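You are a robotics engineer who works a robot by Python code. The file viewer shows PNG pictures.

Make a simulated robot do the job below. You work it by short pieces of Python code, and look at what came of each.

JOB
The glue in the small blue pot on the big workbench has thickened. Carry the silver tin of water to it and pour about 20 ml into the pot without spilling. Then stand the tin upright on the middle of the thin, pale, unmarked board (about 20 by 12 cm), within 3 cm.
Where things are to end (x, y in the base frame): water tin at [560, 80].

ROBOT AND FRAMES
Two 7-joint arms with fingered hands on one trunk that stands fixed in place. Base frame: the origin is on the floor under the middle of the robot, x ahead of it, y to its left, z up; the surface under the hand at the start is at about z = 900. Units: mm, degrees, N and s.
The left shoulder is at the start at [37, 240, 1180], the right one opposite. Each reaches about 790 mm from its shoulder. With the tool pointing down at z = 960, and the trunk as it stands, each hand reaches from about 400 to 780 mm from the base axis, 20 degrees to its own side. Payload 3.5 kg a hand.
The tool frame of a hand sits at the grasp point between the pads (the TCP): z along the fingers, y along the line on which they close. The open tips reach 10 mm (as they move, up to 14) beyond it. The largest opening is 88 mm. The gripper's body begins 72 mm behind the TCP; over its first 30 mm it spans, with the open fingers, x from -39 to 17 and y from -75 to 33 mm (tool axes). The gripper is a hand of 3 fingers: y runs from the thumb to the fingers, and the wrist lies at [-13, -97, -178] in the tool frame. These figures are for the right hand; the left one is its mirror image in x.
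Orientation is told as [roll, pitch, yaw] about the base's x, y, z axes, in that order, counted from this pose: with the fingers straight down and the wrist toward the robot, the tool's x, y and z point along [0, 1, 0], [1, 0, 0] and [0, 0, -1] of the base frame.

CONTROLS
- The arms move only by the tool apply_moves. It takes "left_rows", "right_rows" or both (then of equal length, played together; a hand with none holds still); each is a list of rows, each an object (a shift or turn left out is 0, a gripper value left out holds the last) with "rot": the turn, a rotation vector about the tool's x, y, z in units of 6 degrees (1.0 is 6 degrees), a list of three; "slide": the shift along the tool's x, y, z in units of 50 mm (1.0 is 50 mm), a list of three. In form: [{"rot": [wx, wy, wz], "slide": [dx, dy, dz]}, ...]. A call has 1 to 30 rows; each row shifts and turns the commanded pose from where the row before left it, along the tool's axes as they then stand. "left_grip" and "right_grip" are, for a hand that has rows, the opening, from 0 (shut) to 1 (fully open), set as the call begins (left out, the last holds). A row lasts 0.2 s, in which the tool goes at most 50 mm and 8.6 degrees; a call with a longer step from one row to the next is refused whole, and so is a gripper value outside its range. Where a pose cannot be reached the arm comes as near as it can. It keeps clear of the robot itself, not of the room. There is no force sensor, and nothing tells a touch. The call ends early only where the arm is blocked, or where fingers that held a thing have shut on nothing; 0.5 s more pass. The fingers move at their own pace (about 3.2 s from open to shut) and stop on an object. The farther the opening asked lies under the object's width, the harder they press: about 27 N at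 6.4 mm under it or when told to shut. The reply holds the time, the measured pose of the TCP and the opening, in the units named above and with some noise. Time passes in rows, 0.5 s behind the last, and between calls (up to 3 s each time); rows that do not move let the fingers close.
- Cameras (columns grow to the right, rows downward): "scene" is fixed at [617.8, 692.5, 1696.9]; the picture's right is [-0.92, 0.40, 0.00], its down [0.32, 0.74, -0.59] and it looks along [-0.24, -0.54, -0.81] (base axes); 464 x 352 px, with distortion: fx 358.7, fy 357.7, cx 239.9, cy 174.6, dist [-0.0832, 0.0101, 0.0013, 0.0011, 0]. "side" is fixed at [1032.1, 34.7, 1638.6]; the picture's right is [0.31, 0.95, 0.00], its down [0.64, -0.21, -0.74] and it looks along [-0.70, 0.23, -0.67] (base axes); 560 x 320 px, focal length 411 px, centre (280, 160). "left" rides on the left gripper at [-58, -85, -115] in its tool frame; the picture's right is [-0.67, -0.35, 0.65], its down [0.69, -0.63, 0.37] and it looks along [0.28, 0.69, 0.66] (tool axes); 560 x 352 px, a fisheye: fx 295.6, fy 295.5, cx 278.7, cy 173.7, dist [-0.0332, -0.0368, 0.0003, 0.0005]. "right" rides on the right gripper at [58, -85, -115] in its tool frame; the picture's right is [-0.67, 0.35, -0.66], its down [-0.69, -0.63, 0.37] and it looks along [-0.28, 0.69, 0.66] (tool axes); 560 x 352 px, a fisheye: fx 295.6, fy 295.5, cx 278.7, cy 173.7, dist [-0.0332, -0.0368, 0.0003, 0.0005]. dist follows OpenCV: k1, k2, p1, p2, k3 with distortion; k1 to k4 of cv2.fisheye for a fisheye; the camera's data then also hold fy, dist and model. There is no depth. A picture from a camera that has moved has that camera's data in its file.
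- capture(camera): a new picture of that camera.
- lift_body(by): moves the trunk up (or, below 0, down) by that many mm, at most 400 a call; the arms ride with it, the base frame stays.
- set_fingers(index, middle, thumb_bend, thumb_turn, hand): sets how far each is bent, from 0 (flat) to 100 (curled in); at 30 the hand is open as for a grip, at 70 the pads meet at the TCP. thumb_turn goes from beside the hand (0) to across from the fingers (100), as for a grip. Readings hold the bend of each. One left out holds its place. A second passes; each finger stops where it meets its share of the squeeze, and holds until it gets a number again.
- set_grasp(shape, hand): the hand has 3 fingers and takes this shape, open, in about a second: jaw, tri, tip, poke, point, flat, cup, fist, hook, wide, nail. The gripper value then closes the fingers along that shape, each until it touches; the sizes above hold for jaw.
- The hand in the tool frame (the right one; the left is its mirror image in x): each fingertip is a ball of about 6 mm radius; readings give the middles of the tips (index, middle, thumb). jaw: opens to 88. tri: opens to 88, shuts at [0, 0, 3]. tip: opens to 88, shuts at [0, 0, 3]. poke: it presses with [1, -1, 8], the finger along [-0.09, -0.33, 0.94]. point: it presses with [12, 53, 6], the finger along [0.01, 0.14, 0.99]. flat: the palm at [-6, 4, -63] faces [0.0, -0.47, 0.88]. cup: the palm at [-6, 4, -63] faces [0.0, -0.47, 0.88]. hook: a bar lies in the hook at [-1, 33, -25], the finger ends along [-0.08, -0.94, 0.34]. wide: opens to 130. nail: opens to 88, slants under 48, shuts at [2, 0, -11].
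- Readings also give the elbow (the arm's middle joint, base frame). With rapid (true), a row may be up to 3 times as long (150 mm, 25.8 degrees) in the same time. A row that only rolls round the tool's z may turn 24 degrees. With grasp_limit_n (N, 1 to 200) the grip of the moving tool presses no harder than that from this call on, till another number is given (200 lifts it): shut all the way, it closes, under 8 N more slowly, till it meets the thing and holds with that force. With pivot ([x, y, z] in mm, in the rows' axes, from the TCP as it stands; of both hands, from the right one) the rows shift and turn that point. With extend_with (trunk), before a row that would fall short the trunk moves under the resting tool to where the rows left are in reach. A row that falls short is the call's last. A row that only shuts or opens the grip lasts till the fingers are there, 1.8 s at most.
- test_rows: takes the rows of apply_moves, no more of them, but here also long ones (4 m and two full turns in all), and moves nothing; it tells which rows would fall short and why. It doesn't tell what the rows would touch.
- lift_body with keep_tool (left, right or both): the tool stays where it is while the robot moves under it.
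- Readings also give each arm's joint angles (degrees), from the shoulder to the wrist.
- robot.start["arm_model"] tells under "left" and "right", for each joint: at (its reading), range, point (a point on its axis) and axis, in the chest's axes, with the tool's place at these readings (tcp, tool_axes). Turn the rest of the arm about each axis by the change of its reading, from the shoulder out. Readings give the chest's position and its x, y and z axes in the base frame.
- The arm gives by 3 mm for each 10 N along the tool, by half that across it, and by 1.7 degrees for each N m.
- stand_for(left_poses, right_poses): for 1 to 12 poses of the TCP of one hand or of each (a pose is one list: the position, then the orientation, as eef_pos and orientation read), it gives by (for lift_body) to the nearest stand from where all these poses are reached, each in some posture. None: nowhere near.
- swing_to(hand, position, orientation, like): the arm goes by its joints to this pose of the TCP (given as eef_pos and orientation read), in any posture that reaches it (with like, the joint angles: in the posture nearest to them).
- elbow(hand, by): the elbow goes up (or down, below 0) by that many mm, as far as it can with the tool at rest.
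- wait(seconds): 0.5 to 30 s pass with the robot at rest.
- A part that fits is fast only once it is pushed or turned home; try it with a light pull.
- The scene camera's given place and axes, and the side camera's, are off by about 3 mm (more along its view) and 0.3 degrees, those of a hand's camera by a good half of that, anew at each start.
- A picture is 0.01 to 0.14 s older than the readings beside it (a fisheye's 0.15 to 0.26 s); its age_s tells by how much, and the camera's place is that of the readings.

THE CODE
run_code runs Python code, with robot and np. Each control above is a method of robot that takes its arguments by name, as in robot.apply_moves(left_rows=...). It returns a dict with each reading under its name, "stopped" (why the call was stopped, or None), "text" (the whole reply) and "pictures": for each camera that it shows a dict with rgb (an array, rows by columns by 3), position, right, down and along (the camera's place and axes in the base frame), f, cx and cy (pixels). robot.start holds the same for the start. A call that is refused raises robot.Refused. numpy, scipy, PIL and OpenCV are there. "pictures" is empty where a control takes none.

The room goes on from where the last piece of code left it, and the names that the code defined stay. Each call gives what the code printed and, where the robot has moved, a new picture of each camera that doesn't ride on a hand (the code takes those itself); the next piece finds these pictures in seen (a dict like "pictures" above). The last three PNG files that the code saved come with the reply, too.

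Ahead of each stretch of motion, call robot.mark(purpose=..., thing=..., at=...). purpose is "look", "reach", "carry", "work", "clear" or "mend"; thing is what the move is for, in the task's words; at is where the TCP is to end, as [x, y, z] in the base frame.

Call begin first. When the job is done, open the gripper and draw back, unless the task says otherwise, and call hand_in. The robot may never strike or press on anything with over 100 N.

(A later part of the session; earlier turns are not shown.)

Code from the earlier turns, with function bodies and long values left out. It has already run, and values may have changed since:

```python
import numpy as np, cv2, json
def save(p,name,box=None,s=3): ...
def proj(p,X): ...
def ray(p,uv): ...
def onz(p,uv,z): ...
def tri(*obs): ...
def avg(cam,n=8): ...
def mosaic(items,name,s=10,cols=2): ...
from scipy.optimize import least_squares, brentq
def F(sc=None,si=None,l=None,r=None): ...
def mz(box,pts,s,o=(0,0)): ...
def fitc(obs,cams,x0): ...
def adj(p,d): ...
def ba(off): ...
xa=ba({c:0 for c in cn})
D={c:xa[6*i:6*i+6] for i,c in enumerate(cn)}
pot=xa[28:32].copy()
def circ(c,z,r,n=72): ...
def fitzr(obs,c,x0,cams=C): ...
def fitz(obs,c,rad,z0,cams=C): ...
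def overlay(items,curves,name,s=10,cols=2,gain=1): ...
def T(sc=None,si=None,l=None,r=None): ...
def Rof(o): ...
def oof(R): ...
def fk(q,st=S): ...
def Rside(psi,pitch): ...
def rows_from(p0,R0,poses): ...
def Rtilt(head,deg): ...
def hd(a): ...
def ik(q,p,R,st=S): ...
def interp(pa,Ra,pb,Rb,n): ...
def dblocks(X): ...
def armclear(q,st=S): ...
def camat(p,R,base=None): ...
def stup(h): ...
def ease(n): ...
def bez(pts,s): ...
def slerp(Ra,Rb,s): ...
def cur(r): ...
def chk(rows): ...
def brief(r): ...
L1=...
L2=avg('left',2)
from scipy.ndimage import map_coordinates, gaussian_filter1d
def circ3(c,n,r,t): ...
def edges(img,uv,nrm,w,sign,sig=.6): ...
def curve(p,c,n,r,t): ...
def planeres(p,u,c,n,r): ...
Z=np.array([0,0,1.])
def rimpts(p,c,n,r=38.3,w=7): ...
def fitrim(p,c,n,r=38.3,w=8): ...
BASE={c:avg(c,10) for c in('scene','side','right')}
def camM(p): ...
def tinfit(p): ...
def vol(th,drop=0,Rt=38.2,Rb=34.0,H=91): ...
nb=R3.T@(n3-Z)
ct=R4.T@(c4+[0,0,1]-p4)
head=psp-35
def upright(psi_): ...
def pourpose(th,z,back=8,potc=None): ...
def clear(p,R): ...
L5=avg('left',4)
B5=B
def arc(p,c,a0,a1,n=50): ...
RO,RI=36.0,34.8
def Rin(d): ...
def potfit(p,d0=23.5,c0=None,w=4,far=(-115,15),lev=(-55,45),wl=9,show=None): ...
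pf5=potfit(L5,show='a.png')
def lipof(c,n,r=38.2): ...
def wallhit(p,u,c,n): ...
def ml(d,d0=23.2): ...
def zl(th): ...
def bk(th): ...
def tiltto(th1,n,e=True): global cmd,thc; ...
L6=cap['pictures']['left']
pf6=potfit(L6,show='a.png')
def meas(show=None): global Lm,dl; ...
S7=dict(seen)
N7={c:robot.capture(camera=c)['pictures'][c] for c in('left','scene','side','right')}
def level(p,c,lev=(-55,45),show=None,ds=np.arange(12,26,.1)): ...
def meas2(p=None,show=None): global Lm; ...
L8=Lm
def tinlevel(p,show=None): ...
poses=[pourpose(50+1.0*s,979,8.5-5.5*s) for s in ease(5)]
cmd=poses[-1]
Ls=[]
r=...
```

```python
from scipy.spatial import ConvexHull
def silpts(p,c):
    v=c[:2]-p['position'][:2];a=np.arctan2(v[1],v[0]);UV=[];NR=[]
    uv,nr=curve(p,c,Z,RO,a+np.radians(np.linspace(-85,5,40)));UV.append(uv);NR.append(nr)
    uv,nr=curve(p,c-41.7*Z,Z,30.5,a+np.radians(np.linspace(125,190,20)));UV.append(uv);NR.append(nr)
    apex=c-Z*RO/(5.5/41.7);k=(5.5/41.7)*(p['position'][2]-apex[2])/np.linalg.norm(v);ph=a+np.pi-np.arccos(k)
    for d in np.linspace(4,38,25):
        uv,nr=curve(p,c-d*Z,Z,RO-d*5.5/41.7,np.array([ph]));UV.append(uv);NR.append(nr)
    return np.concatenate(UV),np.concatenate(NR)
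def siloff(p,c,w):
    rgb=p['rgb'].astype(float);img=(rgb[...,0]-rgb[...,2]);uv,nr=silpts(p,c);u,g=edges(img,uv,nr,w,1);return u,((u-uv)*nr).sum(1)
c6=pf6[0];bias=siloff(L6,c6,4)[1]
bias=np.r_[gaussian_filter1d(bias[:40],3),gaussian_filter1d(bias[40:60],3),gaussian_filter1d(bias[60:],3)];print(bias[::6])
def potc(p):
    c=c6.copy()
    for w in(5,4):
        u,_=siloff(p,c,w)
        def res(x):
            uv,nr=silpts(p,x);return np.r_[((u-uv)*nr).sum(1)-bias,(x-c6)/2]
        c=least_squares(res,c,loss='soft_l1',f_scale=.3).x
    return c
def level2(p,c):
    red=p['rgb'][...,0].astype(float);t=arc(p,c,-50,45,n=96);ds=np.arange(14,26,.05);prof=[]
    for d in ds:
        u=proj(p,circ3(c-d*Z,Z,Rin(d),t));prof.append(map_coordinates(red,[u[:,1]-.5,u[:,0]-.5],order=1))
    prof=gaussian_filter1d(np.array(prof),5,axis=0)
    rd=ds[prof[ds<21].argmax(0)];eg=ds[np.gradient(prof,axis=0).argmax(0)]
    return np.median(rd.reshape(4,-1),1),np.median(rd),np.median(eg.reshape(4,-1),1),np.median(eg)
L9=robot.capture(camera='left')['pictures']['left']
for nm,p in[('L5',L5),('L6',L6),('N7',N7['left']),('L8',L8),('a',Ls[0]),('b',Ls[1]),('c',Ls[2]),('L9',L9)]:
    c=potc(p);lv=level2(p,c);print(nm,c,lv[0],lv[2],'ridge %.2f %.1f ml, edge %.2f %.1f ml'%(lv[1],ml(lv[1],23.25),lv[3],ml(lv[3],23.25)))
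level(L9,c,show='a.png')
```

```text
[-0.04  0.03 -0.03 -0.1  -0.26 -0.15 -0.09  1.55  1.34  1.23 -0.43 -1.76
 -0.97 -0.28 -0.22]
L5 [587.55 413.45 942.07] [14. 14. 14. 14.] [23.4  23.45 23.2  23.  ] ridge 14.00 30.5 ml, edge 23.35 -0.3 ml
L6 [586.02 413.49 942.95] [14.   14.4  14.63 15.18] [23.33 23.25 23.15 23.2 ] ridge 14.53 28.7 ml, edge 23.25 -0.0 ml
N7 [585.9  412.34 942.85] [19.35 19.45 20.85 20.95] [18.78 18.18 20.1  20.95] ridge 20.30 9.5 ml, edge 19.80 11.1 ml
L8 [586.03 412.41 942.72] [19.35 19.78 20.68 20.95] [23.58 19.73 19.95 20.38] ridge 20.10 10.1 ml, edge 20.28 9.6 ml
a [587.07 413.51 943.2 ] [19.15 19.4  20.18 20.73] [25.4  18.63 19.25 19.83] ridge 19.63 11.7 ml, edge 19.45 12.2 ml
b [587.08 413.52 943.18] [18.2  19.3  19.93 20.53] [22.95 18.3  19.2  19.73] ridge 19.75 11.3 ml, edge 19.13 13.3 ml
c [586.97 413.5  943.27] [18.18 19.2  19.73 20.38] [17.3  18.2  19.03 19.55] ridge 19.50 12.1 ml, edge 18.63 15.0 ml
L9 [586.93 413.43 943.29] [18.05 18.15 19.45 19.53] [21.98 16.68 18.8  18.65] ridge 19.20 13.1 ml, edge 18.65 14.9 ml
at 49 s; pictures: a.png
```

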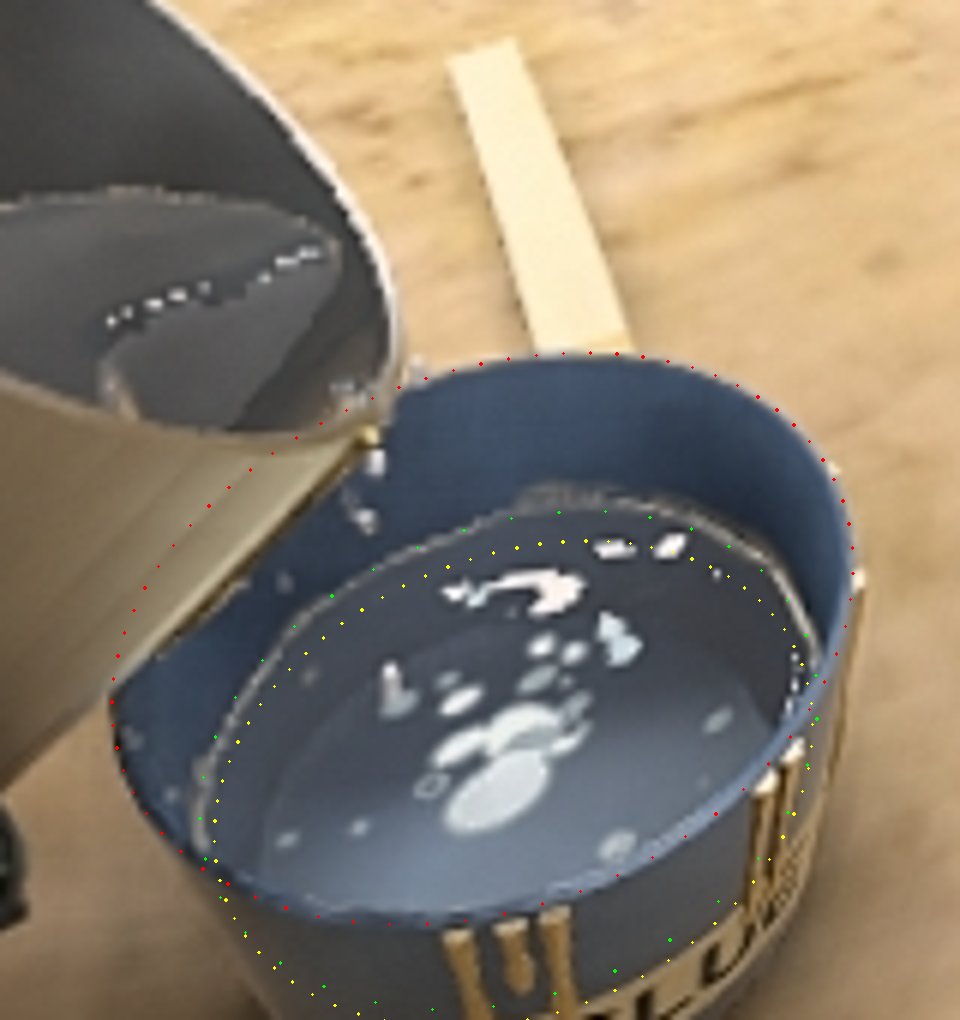

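```python
M10={c:robot.capture(camera=c)['pictures'][c] for c in('side','scene','right','left')}
L10=M10['left'];c=potc(L10);lv=level2(L10,c);print(lv,ml(lv[1],23.25),ml(lv[3],23.25));level(L10,c,show='a.png')
def prof(p,c,a0,a1,ds):
    red=p['rgb'][...,0].astype(float);t=arc(p,c,a0,a1,n=60);o=[]
    for d in ds:
        u=proj(p,circ3(c-d*Z,Z,Rin(d),t));o.append(map_coordinates(red,[u[:,1]-.5,u[:,0]-.5],order=1).mean())
    return np.array(o)
ds=np.arange(11,32,.1)
def fixedlevel(M):
  for k,a in(('side',(-45,45)),('scene',(0,50))):
    b=adj(BASE[k],D[k]);n_=adj(M[k],D[k]);p0_=prof(b,pot[:3],*a,ds);p1_=prof(n_,pot[:3],*a,ds)
    print(k,'base edge',ds[np.gradient(gaussian_filter1d(p0_,6)).argmax()].round(1),'ridge now',ds[p1_.argmax()].round(1))
fixedlevel(M10)
mosaic([(M10['scene'],(175,250,255,320)),(M10['side'],(350,190,430,260)),(M10['right'],(0,60,80,130))],'b.png',s=7,cols=3)
save(L10,'c.png',(160,100,500,352),4)
```

```text
(array([18.05, 18.18, 19.48, 19.53]), np.float64(19.200000000000074), array([21.35, 16.28, 18.8 , 18.63]), np.float64(18.600000000000065)) 13.062016939295972 15.03366179311034
side base edge 23.2 ridge now 20.3
scene base edge 23.3 ridge now 18.8
at 49 s; pictures: a.png, b.png, c.png
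```

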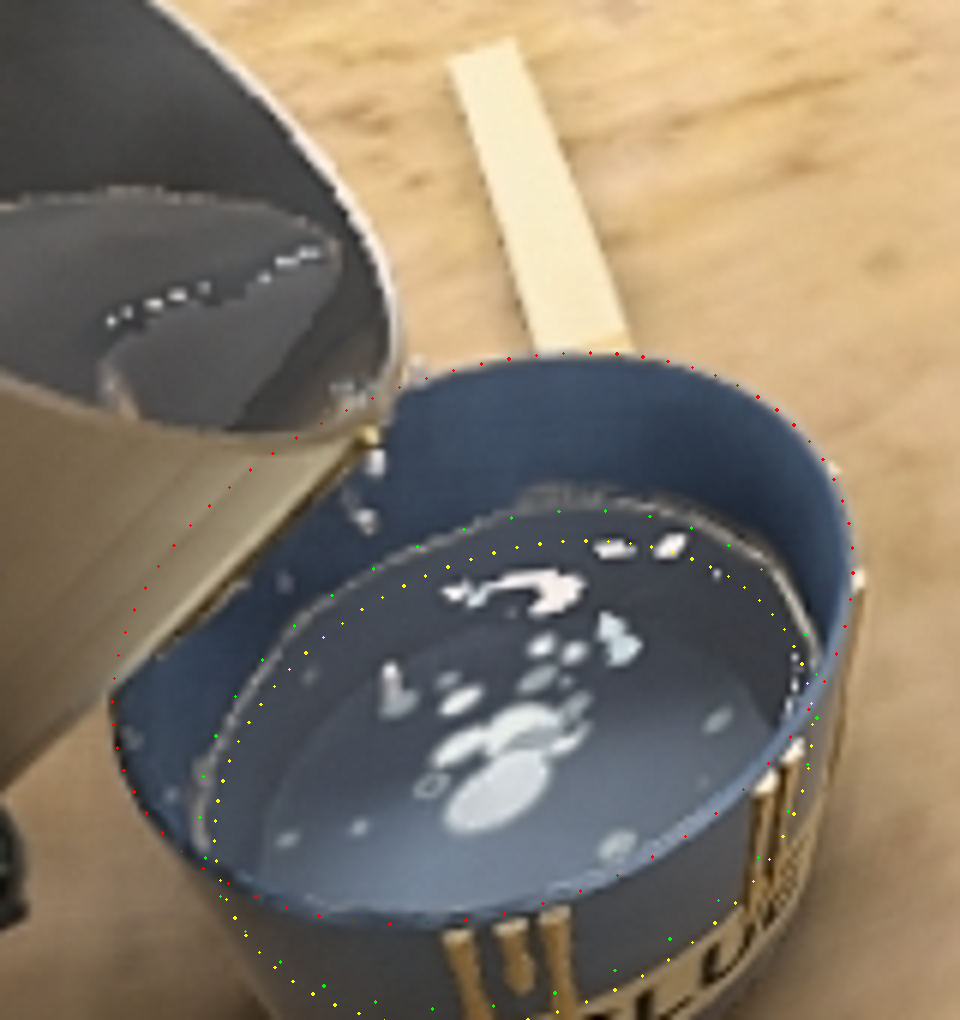

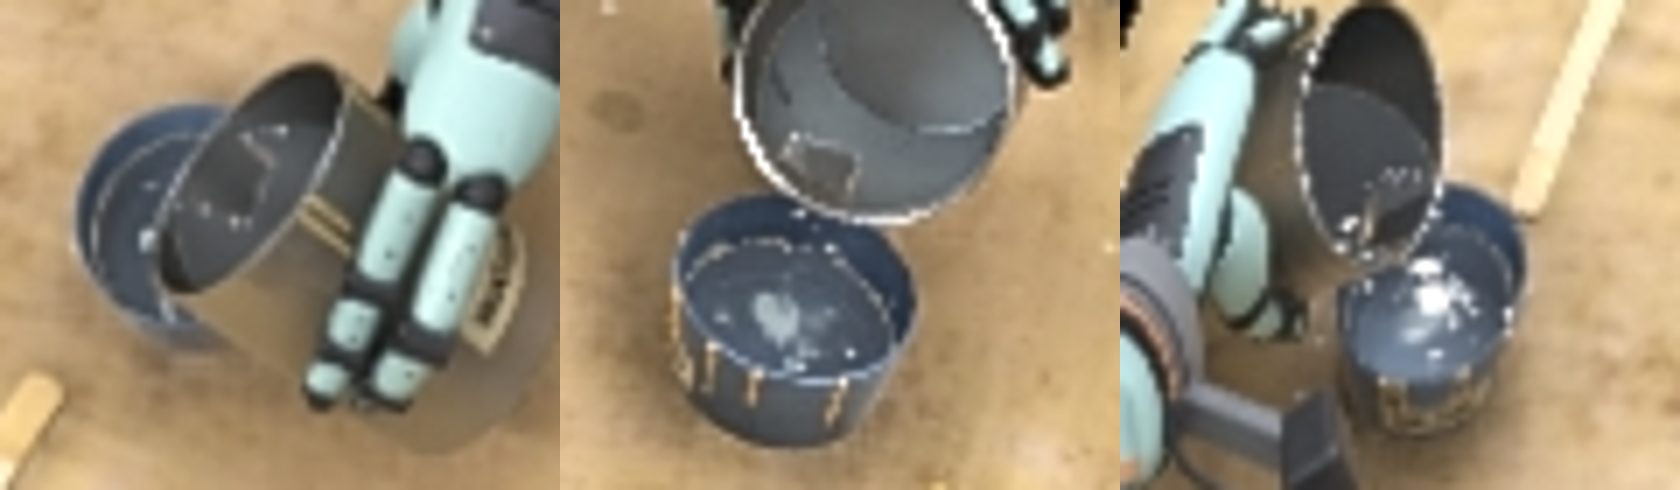

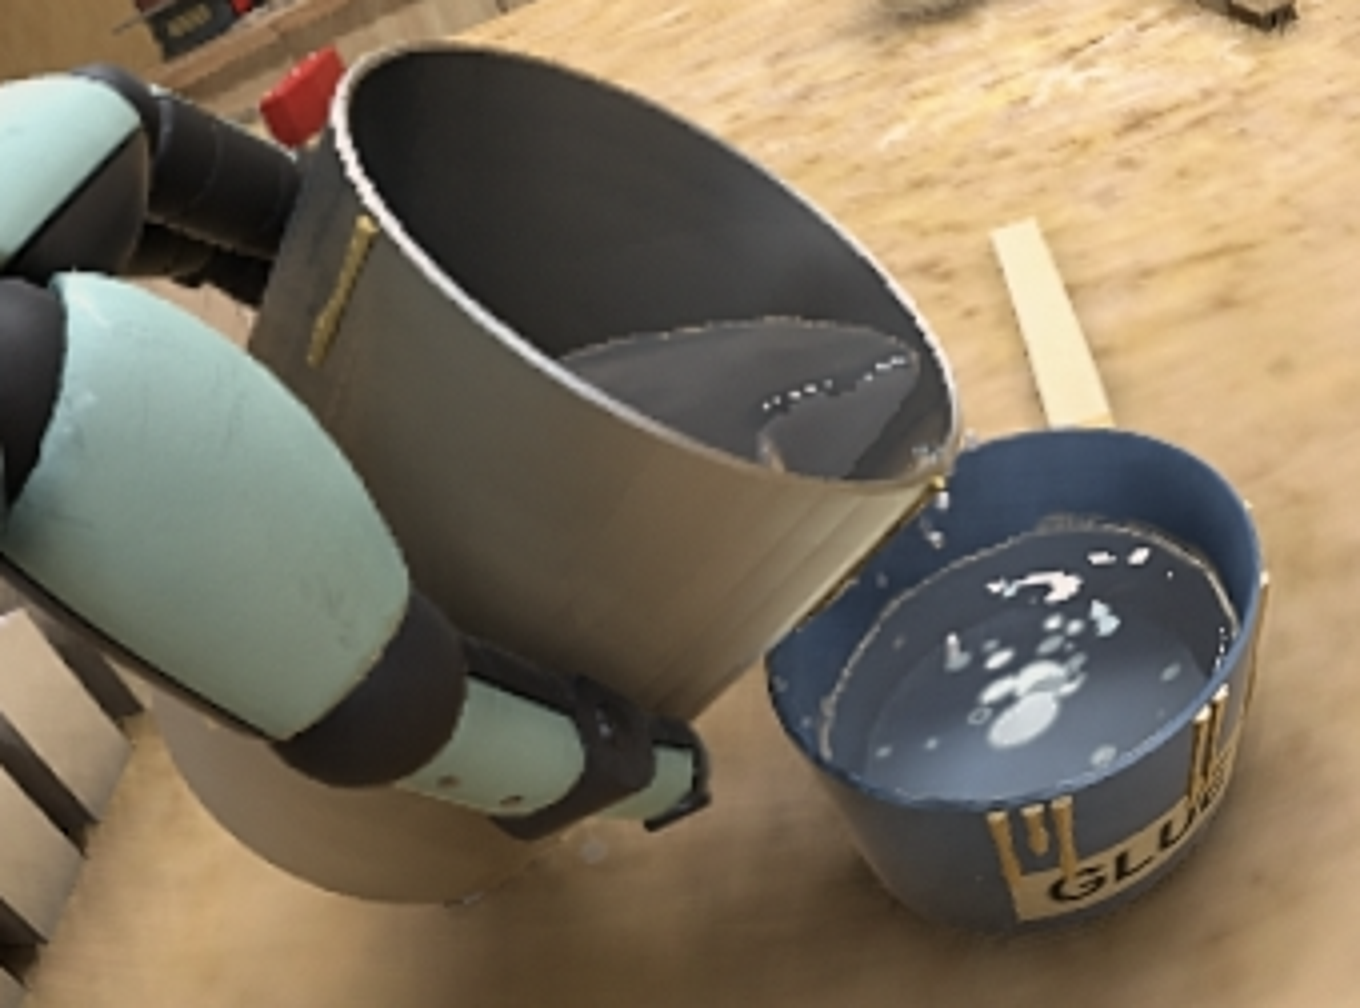

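```python
def tinlevel(p,h0,span=3,phr=(55,105),mode='ridge'):
    c,n,*_=tinfit(p);lip=lipof(c,n);th=np.degrees(np.arccos(n[2]))
    e1=(lip-c)/38.2;e2=np.cross(n,e1)
    if e2@(c-p['position'])<0:e2=-e2
    ph=np.radians(np.linspace(*phr,80));red=p['rgb'][...,0].astype(float);hs=np.arange(h0-span,h0+span,.05);pr=[]
    rad=np.cos(ph)[:,None]*e1+np.sin(ph)[:,None]*e2;top=c+38.2*rad;dn=-n-rad*4.2/91
    for h in hs:
        X=top+dn*((lip[2]+h-top[:,2])/dn[:,2])[:,None];u=proj(p,X)
        pr.append(map_coordinates(red,[u[:,1]-.5,u[:,0]-.5],order=1))
    pr=gaussian_filter1d(np.array(pr),4,axis=0);hh=hs[pr.argmax(0)];h=np.median(hh)
    return np.array([th,h,vol(th,-h)]),np.median(hh.reshape(5,-1),1)
print(tinlevel(L5,-12,phr=(35,95)))
for p in(L6,N7['left'],L8,*Ls,L10):print(tinlevel(p,0))
print([(t,round(vol(t),1)) for t in(47,48,49,50,51,52,53)])
```

```text
(array([ 34.18, -12.1 , 197.57]), array([-12.65, -12.15, -11.97, -11.82, -13.72]))
(array([ 47.93,   0.15, 193.9 ]), array([ 0.17,  0.12,  0.05, -0.88,  2.22]))
(array([ 49.85,   0.87, 186.93]), array([-2.38,  0.92,  0.8 ,  1.05,  2.87]))
(array([ 49.83,   0.32, 183.56]), array([-3.  ,  0.17,  0.4 ,  0.95,  2.4 ]))
(array([ 50.86,   1.2 , 182.69]), array([ 0.92,  1.3 , -1.38,  1.25,  2.4 ]))
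(array([ 50.88,   0.92, 180.8 ]), array([-1.5 ,  1.05, -1.93,  1.37,  2.57]))
(array([ 50.9 ,   1.  , 181.16]), array([-2.35,  1.1 , -1.33,  1.42,  2.27]))
(array([ 50.92,   0.25, 176.17]), array([ 0.32, -2.73, -2.55,  1.35,  2.87]))
[(47, np.float64(198.3)), (48, np.float64(192.6)), (49, np.float64(186.6)), (50, np.float64(180.4)), (51, np.float64(174.0)), (52, np.float64(167.4)), (53, np.float64(160.6))]
at 49 s; pictures: none, as the robot has not moved
```

```python
for M in(S7,N7,M10):fixedlevel(M)
def unwrap_pot(p):
    c=potc(p);t=arc(p,c,-70,90,n=480);o=[]
    for d in np.arange(15,27,.1):
        u=proj(p,circ3(c-d*Z,Z,Rin(d),t));o.append(np.stack([map_coordinates(p['rgb'][...,k].astype(float),[u[:,1]-.5,u[:,0]-.5],order=1) for k in range(3)],1))
    o=np.clip(np.array(o)*1.5,0,255).astype(np.uint8);o[::10,::12]=[255,0,0];o[50,::6]=[0,255,0];return o
def unwrap_tin(p,h0):
    c,n,*_=tinfit(p);lip=lipof(c,n);e1=(lip-c)/38.2;e2=np.cross(n,e1)
    if e2@(c-p['position'])<0:e2=-e2
    ph=np.radians(np.linspace(0,110,480));rad=np.cos(ph)[:,None]*e1+np.sin(ph)[:,None]*e2;top=c+38.2*rad;dn=-n-rad*4.2/91;o=[]
    for h in h0+5-np.arange(120)*.1:
        u=proj(p,top+dn*((lip[2]+h-top[:,2])/dn[:,2])[:,None]);o.append(np.stack([map_coordinates(p['rgb'][...,k].astype(float),[u[:,1]-.5,u[:,0]-.5],order=1) for k in range(3)],1))
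    o=np.clip(np.array(o)*1.8,0,255).astype(np.uint8);o[::10,::12]=[255,0,0];o[50,::6]=[0,255,0];return o
fr=[L5,L6,N7['left'],L8,*Ls,L10]
save(np.concatenate([np.concatenate([unwrap_pot(p),unwrap_tin(p,-12 if p is L5 else 0)],1) for p in fr],0),'a.png',s=1.5)
```

```text
side base edge 23.2 ridge now 22.8
scene base edge 23.3 ridge now 24.5
side base edge 23.2 ridge now 22.8
scene base edge 23.3 ridge now 20.6
side base edge 23.2 ridge now 20.3
scene base edge 23.3 ridge now 18.8
at 49 s; pictures: a.png
```

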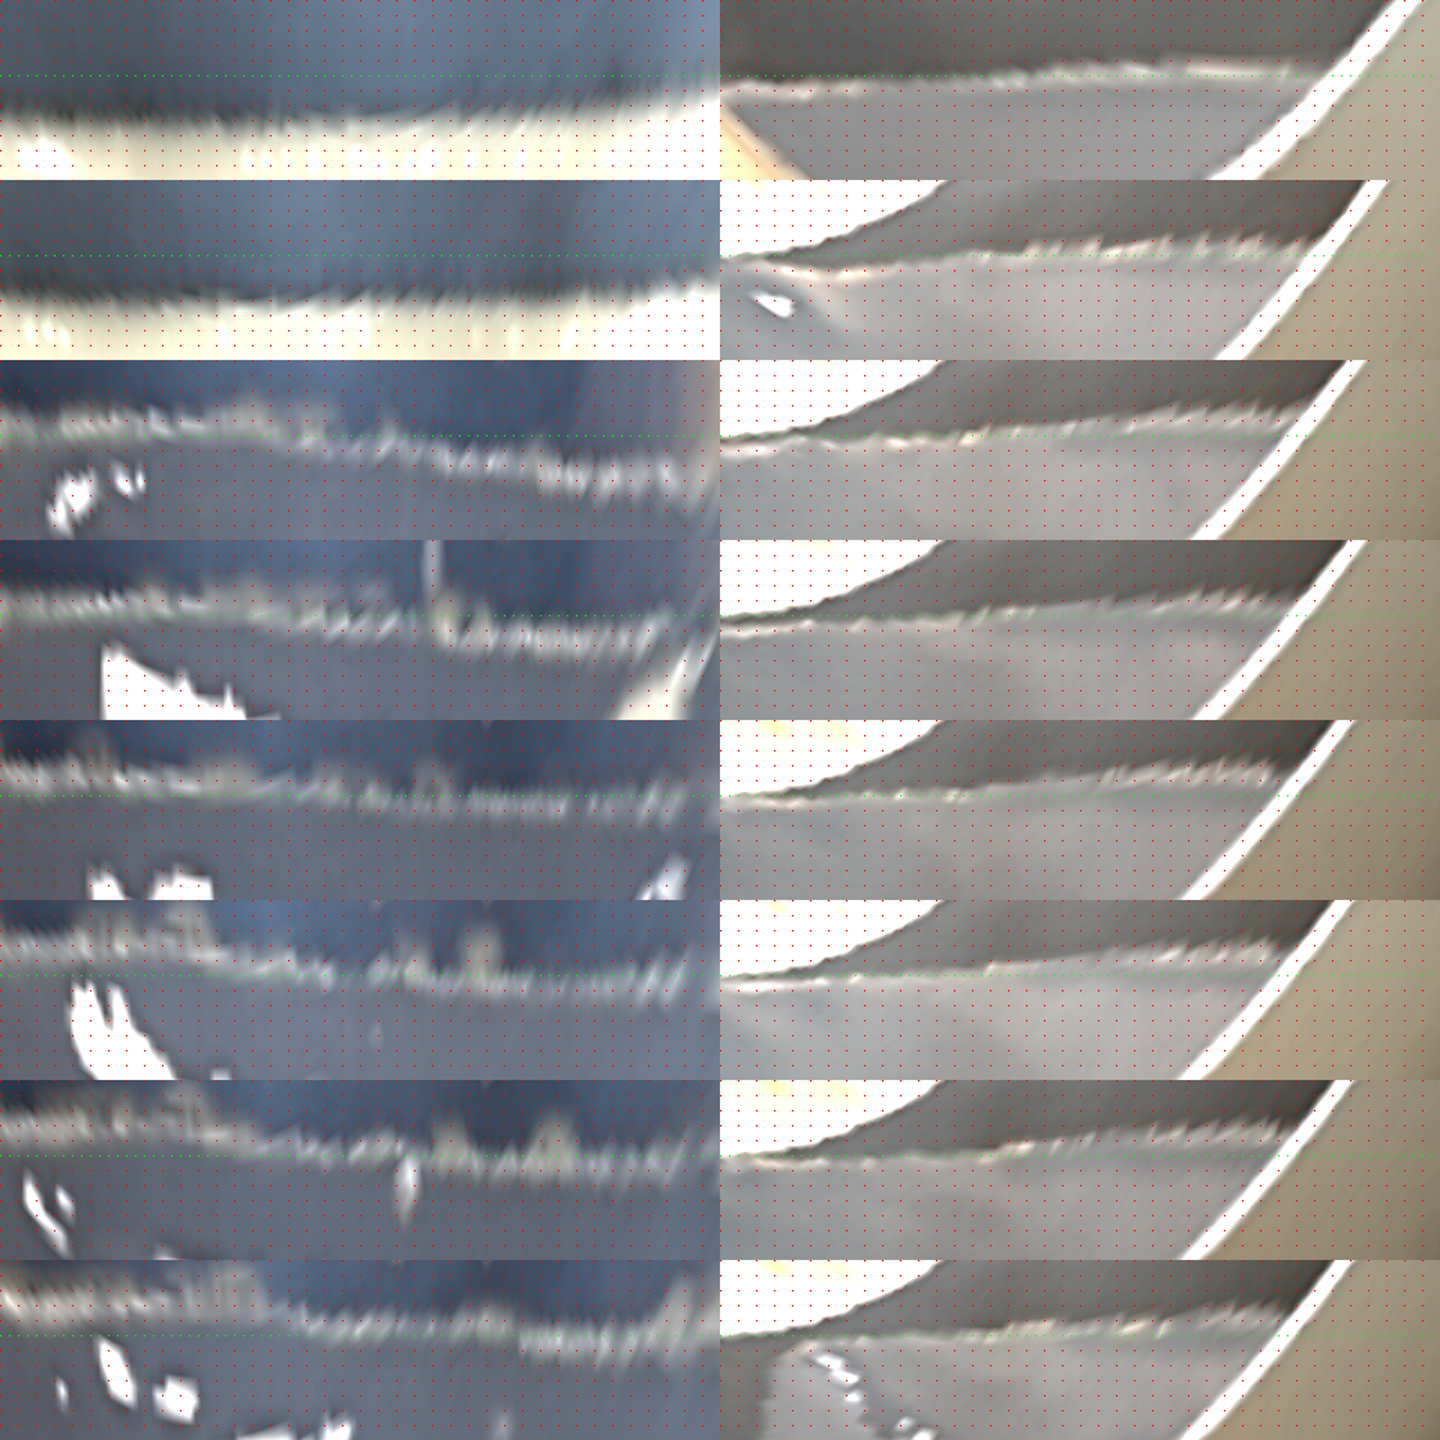

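```python
def level3(p):
    c=potc(p);red=p['rgb'][...,0].astype(float);t=arc(p,c,-70,74,n=216);dd=np.arange(13,23,.05);pr=[]
    for d in dd:
        u=proj(p,circ3(c-d*Z,Z,Rin(d),t));pr.append(map_coordinates(red,[u[:,1]-.5,u[:,0]-.5],order=1))
    pr=np.array(pr);pr=pr-np.median(pr,0);pr=np.where(pr>90,0,np.minimum(pr,55))
    pr=gaussian_filter1d(pr,6,axis=0).reshape(len(dd),6,-1).mean(2);v=dd[pr.argmax(0)];return v.mean(),v
for p in fr[2:]:print(level3(p))
m10=level3(L10)[0]
th1=52.2
back=[pourpose(th1+(34-th1)*s,max(zl(th1+(34-th1)*s)+4*s*(1-s)*2,979+10*s),3+7*min(1,2*s)) for s in ease(9)]
print([clear(*x)[0] for x in back])
poses=[pourpose(51+(th1-51)*s,979,3) for s in ease(3)]
r=robot.apply_moves(left_rows=rows_from(*cmd,poses)+[{}]*5);cmd=poses[-1]
Ls2=[]
for i in range(5):
    p=robot.capture(camera='left')['pictures']['left'];Ls2.append(p);m,v=level3(p);est=14+(m10-m)*3.32;print(r['time'],v,round(est,1))
    if est>=19 or i==4:break
    r=robot.wait(seconds=0.5)
r=robot.apply_moves(left_rows=rows_from(*cmd,back));cmd=back[-1];thc=34.;brief(r)
save(Ls2[-1],'a.png',(160,100,500,352),3)
```

```text
(np.float64(20.716666666666775), array([19.55, 19.45, 19.5 , 20.95, 21.9 , 22.95]))
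(np.float64(20.483333333333437), array([19.65, 19.4 , 19.95, 20.75, 21.45, 21.7 ]))
(np.float64(19.916666666666764), array([18.85, 19.25, 19.55, 20.35, 20.7 , 20.8 ]))
(np.float64(19.583333333333428), array([18.3 , 18.25, 19.5 , 19.95, 20.6 , 20.9 ]))
(np.float64(19.483333333333423), array([18.25, 18.25, 19.45, 19.9 , 20.45, 20.6 ]))
(np.float64(19.083333333333417), array([18.15, 17.95, 18.75, 19.55, 19.6 , 20.5 ]))
[np.float64(8.4), np.float64(8.5), np.float64(8.9), np.float64(10.5), np.float64(11.6), np.float64(11.7), np.float64(11.6), np.float64(11.3), np.float64(11.2)]
50.3 [18.3  18.1  18.5  19.45 19.3  19.5 ] 14.7
52.0 [17.   17.3  18.3  19.15 19.3  19.55] 16.2
53.8 [17.15 17.1  17.95 19.05 19.35 19.45] 16.5
55.5 [17.   17.15 18.3  18.6  19.   19.15] 16.9
57.2 [17.   17.4  18.25 18.4  18.6  19.2 ] 17.1
{'stopped': None, 'time': 60.7, 'left_eef_pos': [544.6, 461.6, 983.4], 'left_orientation': [-41.7, -18.6, 70.2], 'left_finger_gap': 71.4, 'left_shape': 'wide', 'left_bend': [34.0, 40.0, 42.0, 99.0], 'left_fingertips': [[-3.9, 44.0, 4.4], [10.3, 38.8, 3.4], [0.1, -41.0, 1.7]], 'left_joint angles': [11.3, 12.8, 15.4, 85.8, -13.7, -44.5, 91.8], 'left_elbow': [99.7, 311.8, 1055.9], "left joints allow a turn about the tool's z of": [320.0, -160.0], 'chest position': [-24.4, 1.4, 1334.4]}
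at 61 s; pictures: scene, side, a.png
```

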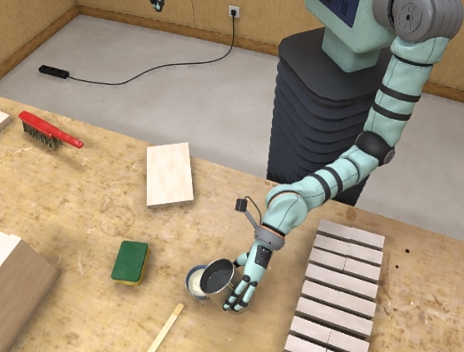

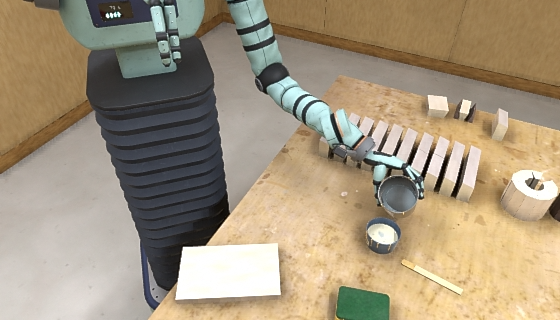

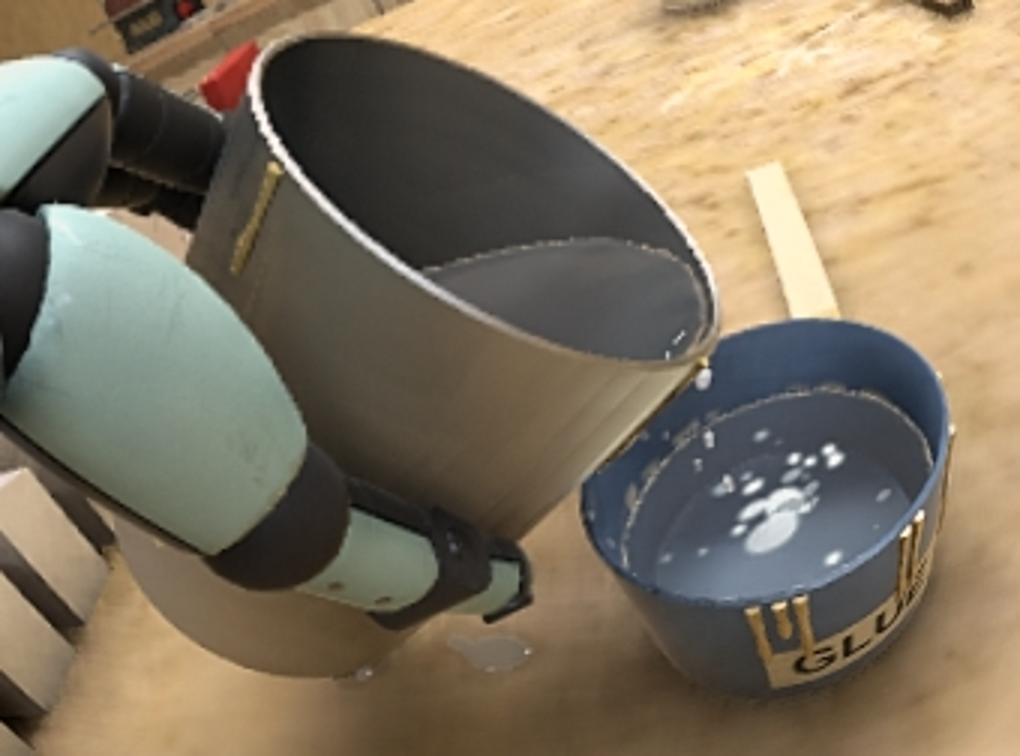

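```python
r11=r
L11=avg('left',4);B11={c:avg(c,4) for c in('scene','side','right')}
pf=potfit(L11,d0=18,c0=pf5[0],wl=5,show='a.png');print(pf,ml(pf[1],pf5[1]))
for p in(L5,L11): print(level2(p,potc(p))[2:],tinlevel(p,-12 if p is L5 else -15.5,phr=(10,85)),tinfit(p)[2:])
for nm,p,d0 in(('side',adj(B11['side'],D['side']),22.45),('right',B11['right'],22.32)):
    x=potfit(p,d0=18,w=2.5,wl=2,far=(-100,40));print(nm,x,ml(x[1],d0))
X=onz(Ls2[-1],np.array([(447,641),(490,636),(520,639),(533,655),(505,672),(475,667),(463,653),(358,674),(373,671)])/3+[160,100],901.5);print(X, (X[:,:2]-pot[:2])@np.stack([hd(head)[:2],hd(head+90)[:2]],1))
print('area',cv2.contourArea(X[:7,:2].astype(np.float32)))
save(L11,'b.png',(160,100,500,352),4)
mosaic([(B5['scene'],(175,250,275,330)),(B5['side'],(345,175,445,260)),(B5['right'],(0,45,100,130)),(B11['scene'],(175,250,275,330)),(B11['side'],(345,175,445,260)),(B11['right'],(0,45,100,130))],'c.png',s=6,cols=3)
```

```text
(array([585.44, 413.64, 943.18]), np.float64(16.921611342606525), np.float64(0.10402694509717042), np.float64(0.1963081415678324)) 20.411724660286687
(array([23.4 , 23.45, 23.2 , 23.  ]), np.float64(23.350000000000133)) (array([ 34.18, -12.45, 195.82]), array([-13.  , -12.97, -12.45, -12.  , -11.87])) (array([-0.05,  0.34,  0.36]), array([0.79, 0.22, 0.32]), np.float64(0.15422594567302833))
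(array([17.2 , 17.08, 16.8 , 17.08]), np.float64(17.100000000000044)) (array([ 34.45, -16.5 , 174.36]), array([-16.8 , -16.5 , -16.4 , -16.12, -16.67])) (array([-0.02,  0.31,  0.44]), array([0.77, 0.2 , 0.34]), np.float64(0.1931580540814743))
side (array([588.04, 411.62, 943.47]), np.float64(16.35690163442715), np.float64(0.100798822952482), np.float64(0.11124008383892565)) 19.942941927812413
right (array([588.44, 408.34, 941.64]), np.float64(16.30120684263965), np.float64(0.11586381909249341), np.float64(0.10357065167343277)) 19.71447431826434
[[537.36 479.09 901.5 ]
 [543.96 470.24 901.5 ]
 [546.92 462.76 901.5 ]
 [545.   456.53 901.5 ]
 [538.18 459.08 901.5 ]
 [535.51 466.71 901.5 ]
 [536.9  472.56 901.5 ]
 [517.59 491.89 901.5 ]
 [520.52 489.1  901.5 ]] [[ -83.98    4.62]
 [ -72.96    4.  ]
 [ -65.33    1.45]
 [ -61.79   -4.02]
 [ -68.12   -7.61]
 [ -75.68   -4.75]
 [ -79.27    0.08]
 [-106.5    -2.29]
 [-102.48   -1.84]]
area 144.6177099039778
at 61 s; pictures: a.png, b.png, c.png
```

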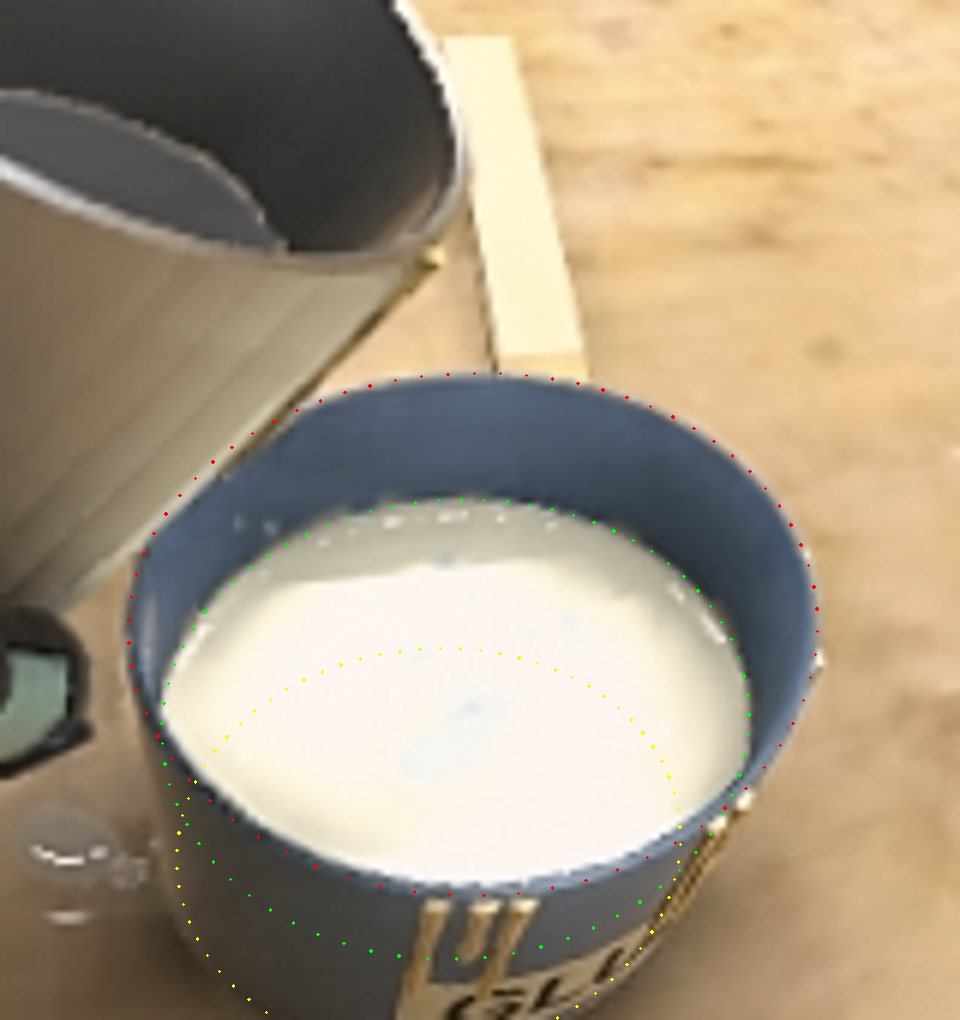

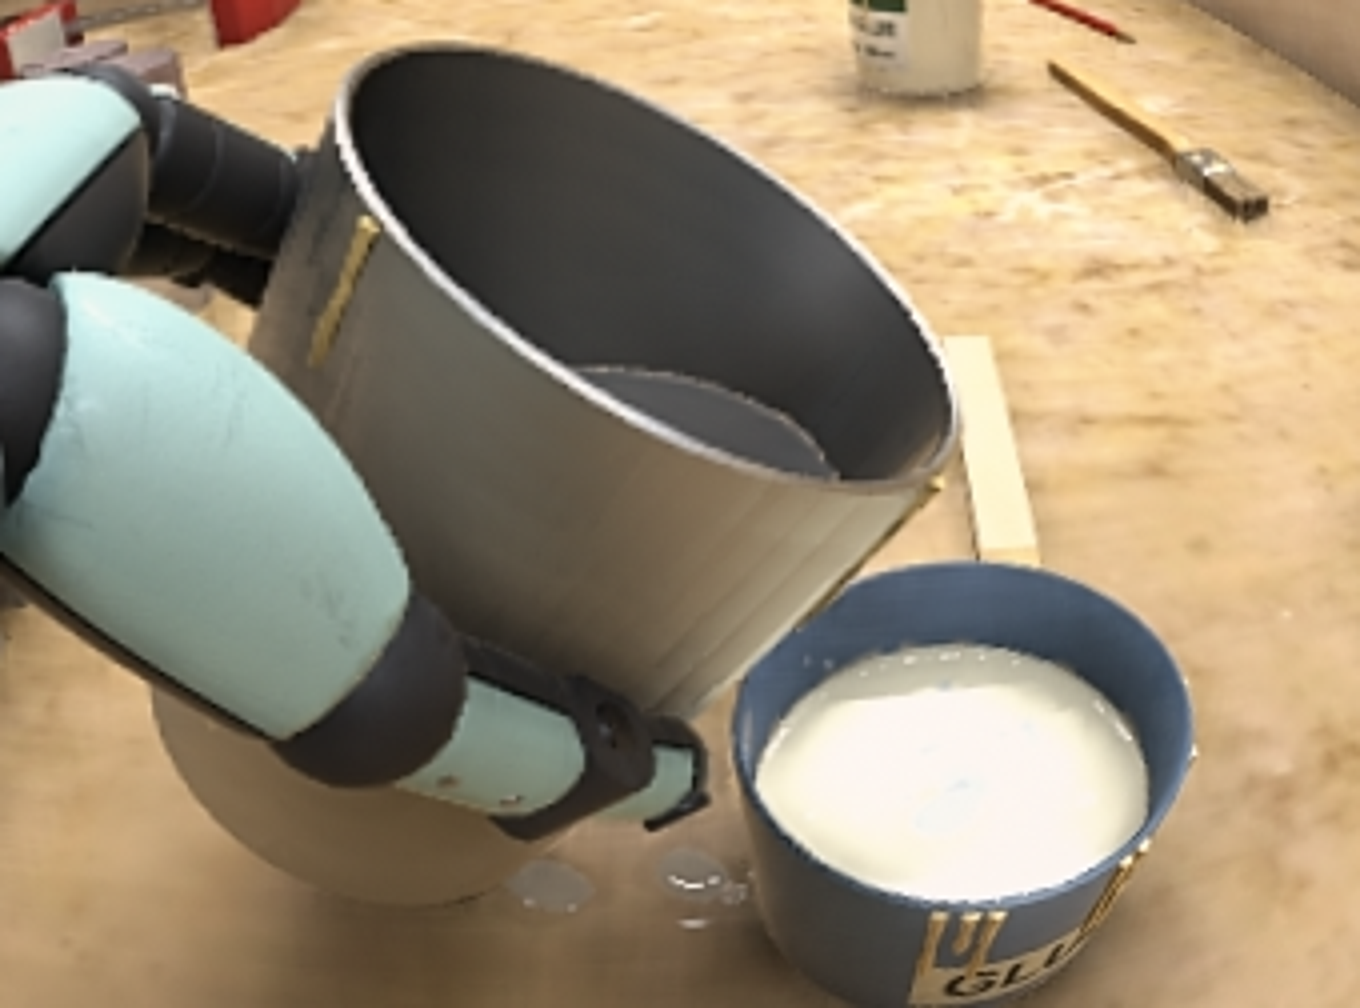

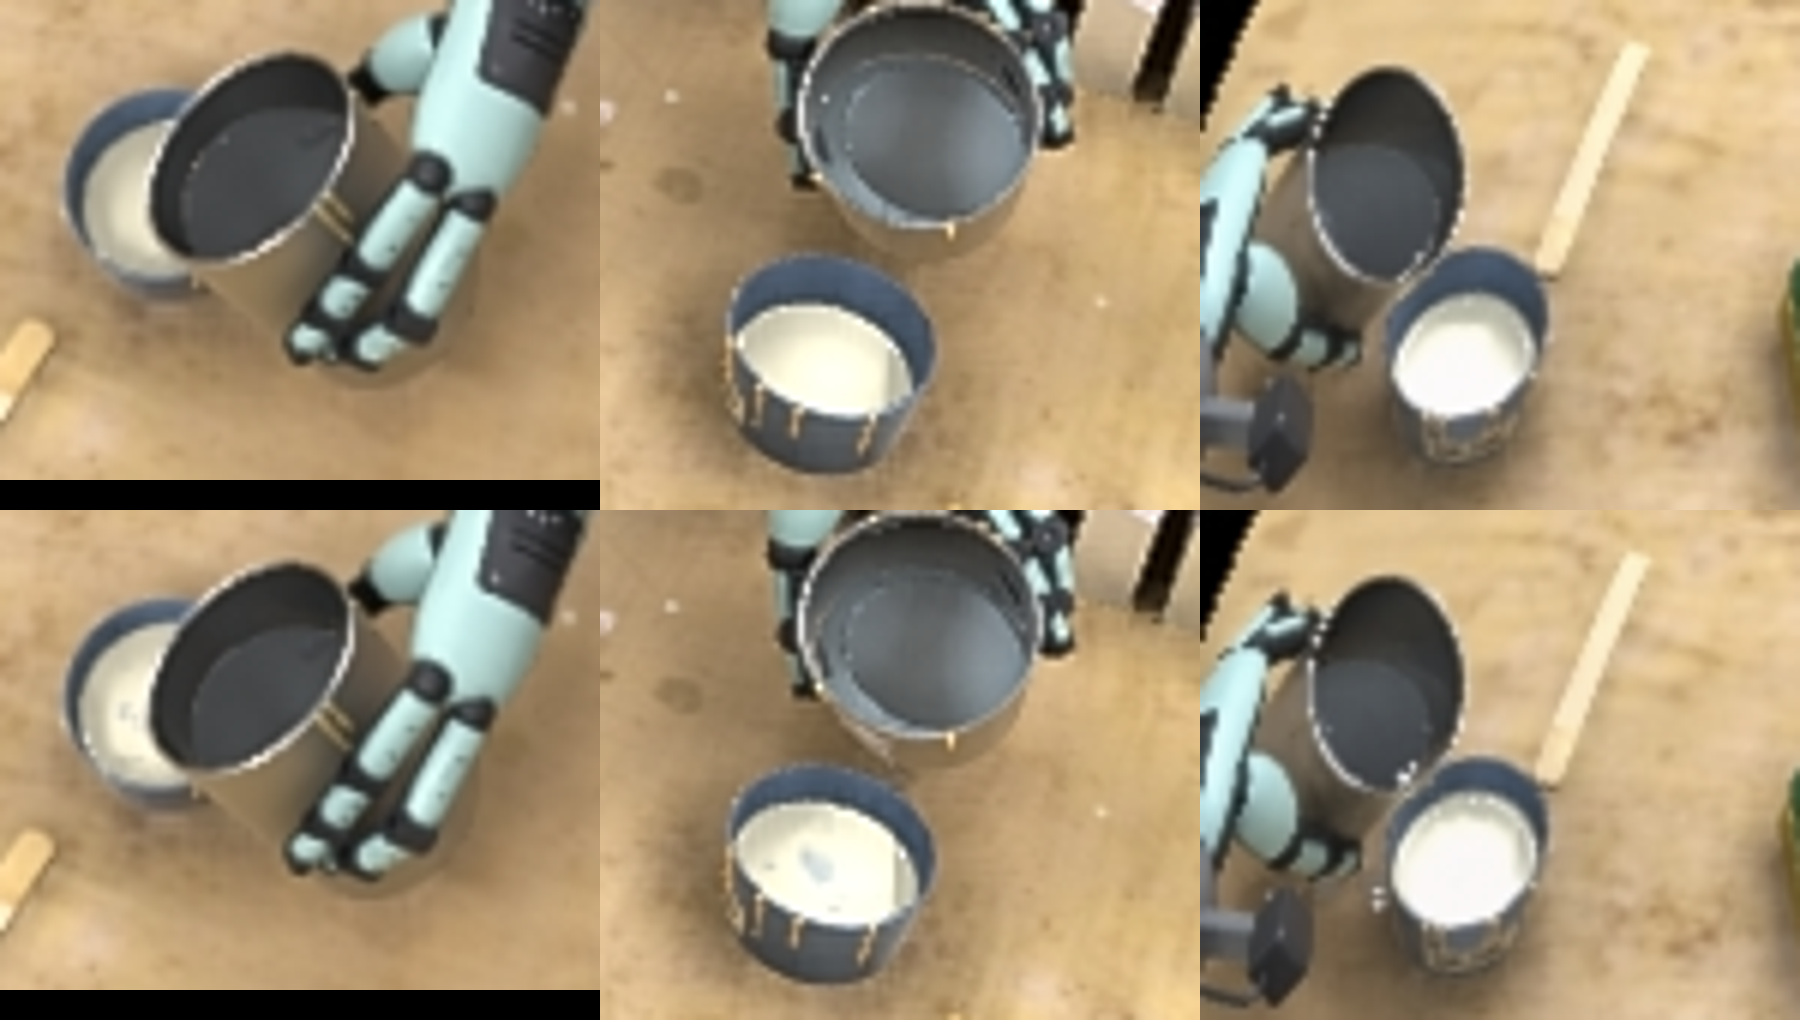

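```python
p11,R11=cur(r11);c11,n11,*_=tinfit(L11)
nt=R11.T@n11-nb;nt/=np.linalg.norm(nt);print(nt)
# board thickness from the close pictures
for p,a,b in((L1,(1191,771),(1171,790)),(L2,(1216,749),(1197,770))):
    X=xa[35:38];d=ray(p,np.array([a,b])/2.5);h=np.linalg.norm(X[:2]-p['position'][:2]);print('board z',p['position'][2]+d[:,2]/np.linalg.norm(d[:,:2],axis=1)*h)
psb=-55;Rb=upright(psb)
off=Rb@ct;pb=np.array([562-off[0],81-off[1],966.0]);print(pb)
pab=pb+[0,0,9]
N=28;poses=[]
for k,s in enumerate(ease(N)):
    u=np.clip((k+1)/10,0,1);u=u*u*(3-2*u)
    R=Rtilt(head,34*(1-u))@slerp(Rtilt(head,-34)@cmd[1],Rb,s)
    poses.append((bez([cmd[0],cmd[0]+[-75,25,50],[450,300,1020],pab+[-5,10,55],pab],s),R))
print([float(clear(*x)[0]) for x in poses],[float(clear(*x)[2]) for x in poses],min(clear(*x)[3] for x in poses))
rows=rows_from(*cmd,poses);print(chk(rows))
t=robot.test_rows(left_rows=rows+rows_from(pab,Rb,[(pb,Rb),(pb-100*hd(psb)+[0,0,110],Rb)]))['text'];print(t)
q=r11['left_joint angles'];ac=[]
for p,R in poses:
    q=ik(q,p,R,r11);ac.append(armclear(q,r11))
print(np.min(ac,0),q)
if t.startswith('every') and min(clear(*x)[0] for x in poses)>8 and np.min(ac)>75:
    robot.mark(purpose='carry',thing='silver tin of water to the middle of the pale board',at=pb.round(1).tolist())
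    r=robot.apply_moves(left_rows=rows);cmd=poses[-1];brief(r);r12=r
    L12=avg('left',2);print(tinfit(L12));save(L12,'a.png',s=2.5)
```

```text
[-0.94 -0.   -0.33]
board z [919.39 903.  ]
board z [915.03 901.57]
[562.17  77.   966.  ]
[12.1, 14.8, 18.5, 22.2, 25.0, 26.2, 26.3, 27.7, 30.5, 34.8, 41.3, 51.2, 65.4, 83.9, 105.6, 129.0, 152.8, 175.6, 196.4, 214.3, 229.1, 240.3, 248.3, 253.5, 256.4, 257.8, 258.4, 258.5] [22.6, 24.8, 28.2, 32.9, 38.5, 44.6, 50.8, 56.6, 61.4, 64.7, 66.8, 68.3, 69.0, 69.0, 68.4, 67.0, 64.8, 62.0, 58.5, 54.4, 49.7, 44.7, 39.6, 34.7, 30.3, 26.8, 24.5, 23.7] 72
(np.float64(32.26588566120536), np.float64(5.211745427777187))
every row is in reach
left fingertips at the last pose, as now bent (base frame): [[543.0, 179.0, 1078.0], [536.0, 181.0, 1065.0], [472.0, 133.0, 1075.0]]
[104.32  92.06  93.24] [ 13.42   3.26 -14.46  79.37   7.54 -18.4   86.79]
{'stopped': None, 'time': 67.2, 'left_eef_pos': [563.0, 77.1, 975.4], 'left_orientation': [-70.8, 0.4, 35.2], 'left_finger_gap': 71.4, 'left_shape': 'wide', 'left_bend': [34.0, 40.0, 42.0, 99.0], 'left_fingertips': [[-3.9, 44.0, 4.4], [10.3, 38.8, 3.4], [1.3, -41.6, 1.5]], 'left_joint angles': [12.9, 2.0, -13.4, 80.4, 8.3, -19.6, 85.2], 'left_elbow': [106.0, 238.1, 1046.3], "left joints allow a turn about the tool's z of": [90.0, -30.0], 'chest position': [-24.5, 0.7, 1333.4]}
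(array([ 562.65,   79.99, 1018.45]), array([ 0.01, -0.01,  1.  ]), array([0.23, 0.72, 0.55]), array([1.4 , 0.4 , 0.57]), np.float64(0.1887870477924602))
at 67 s; pictures: scene, side, a.png
```

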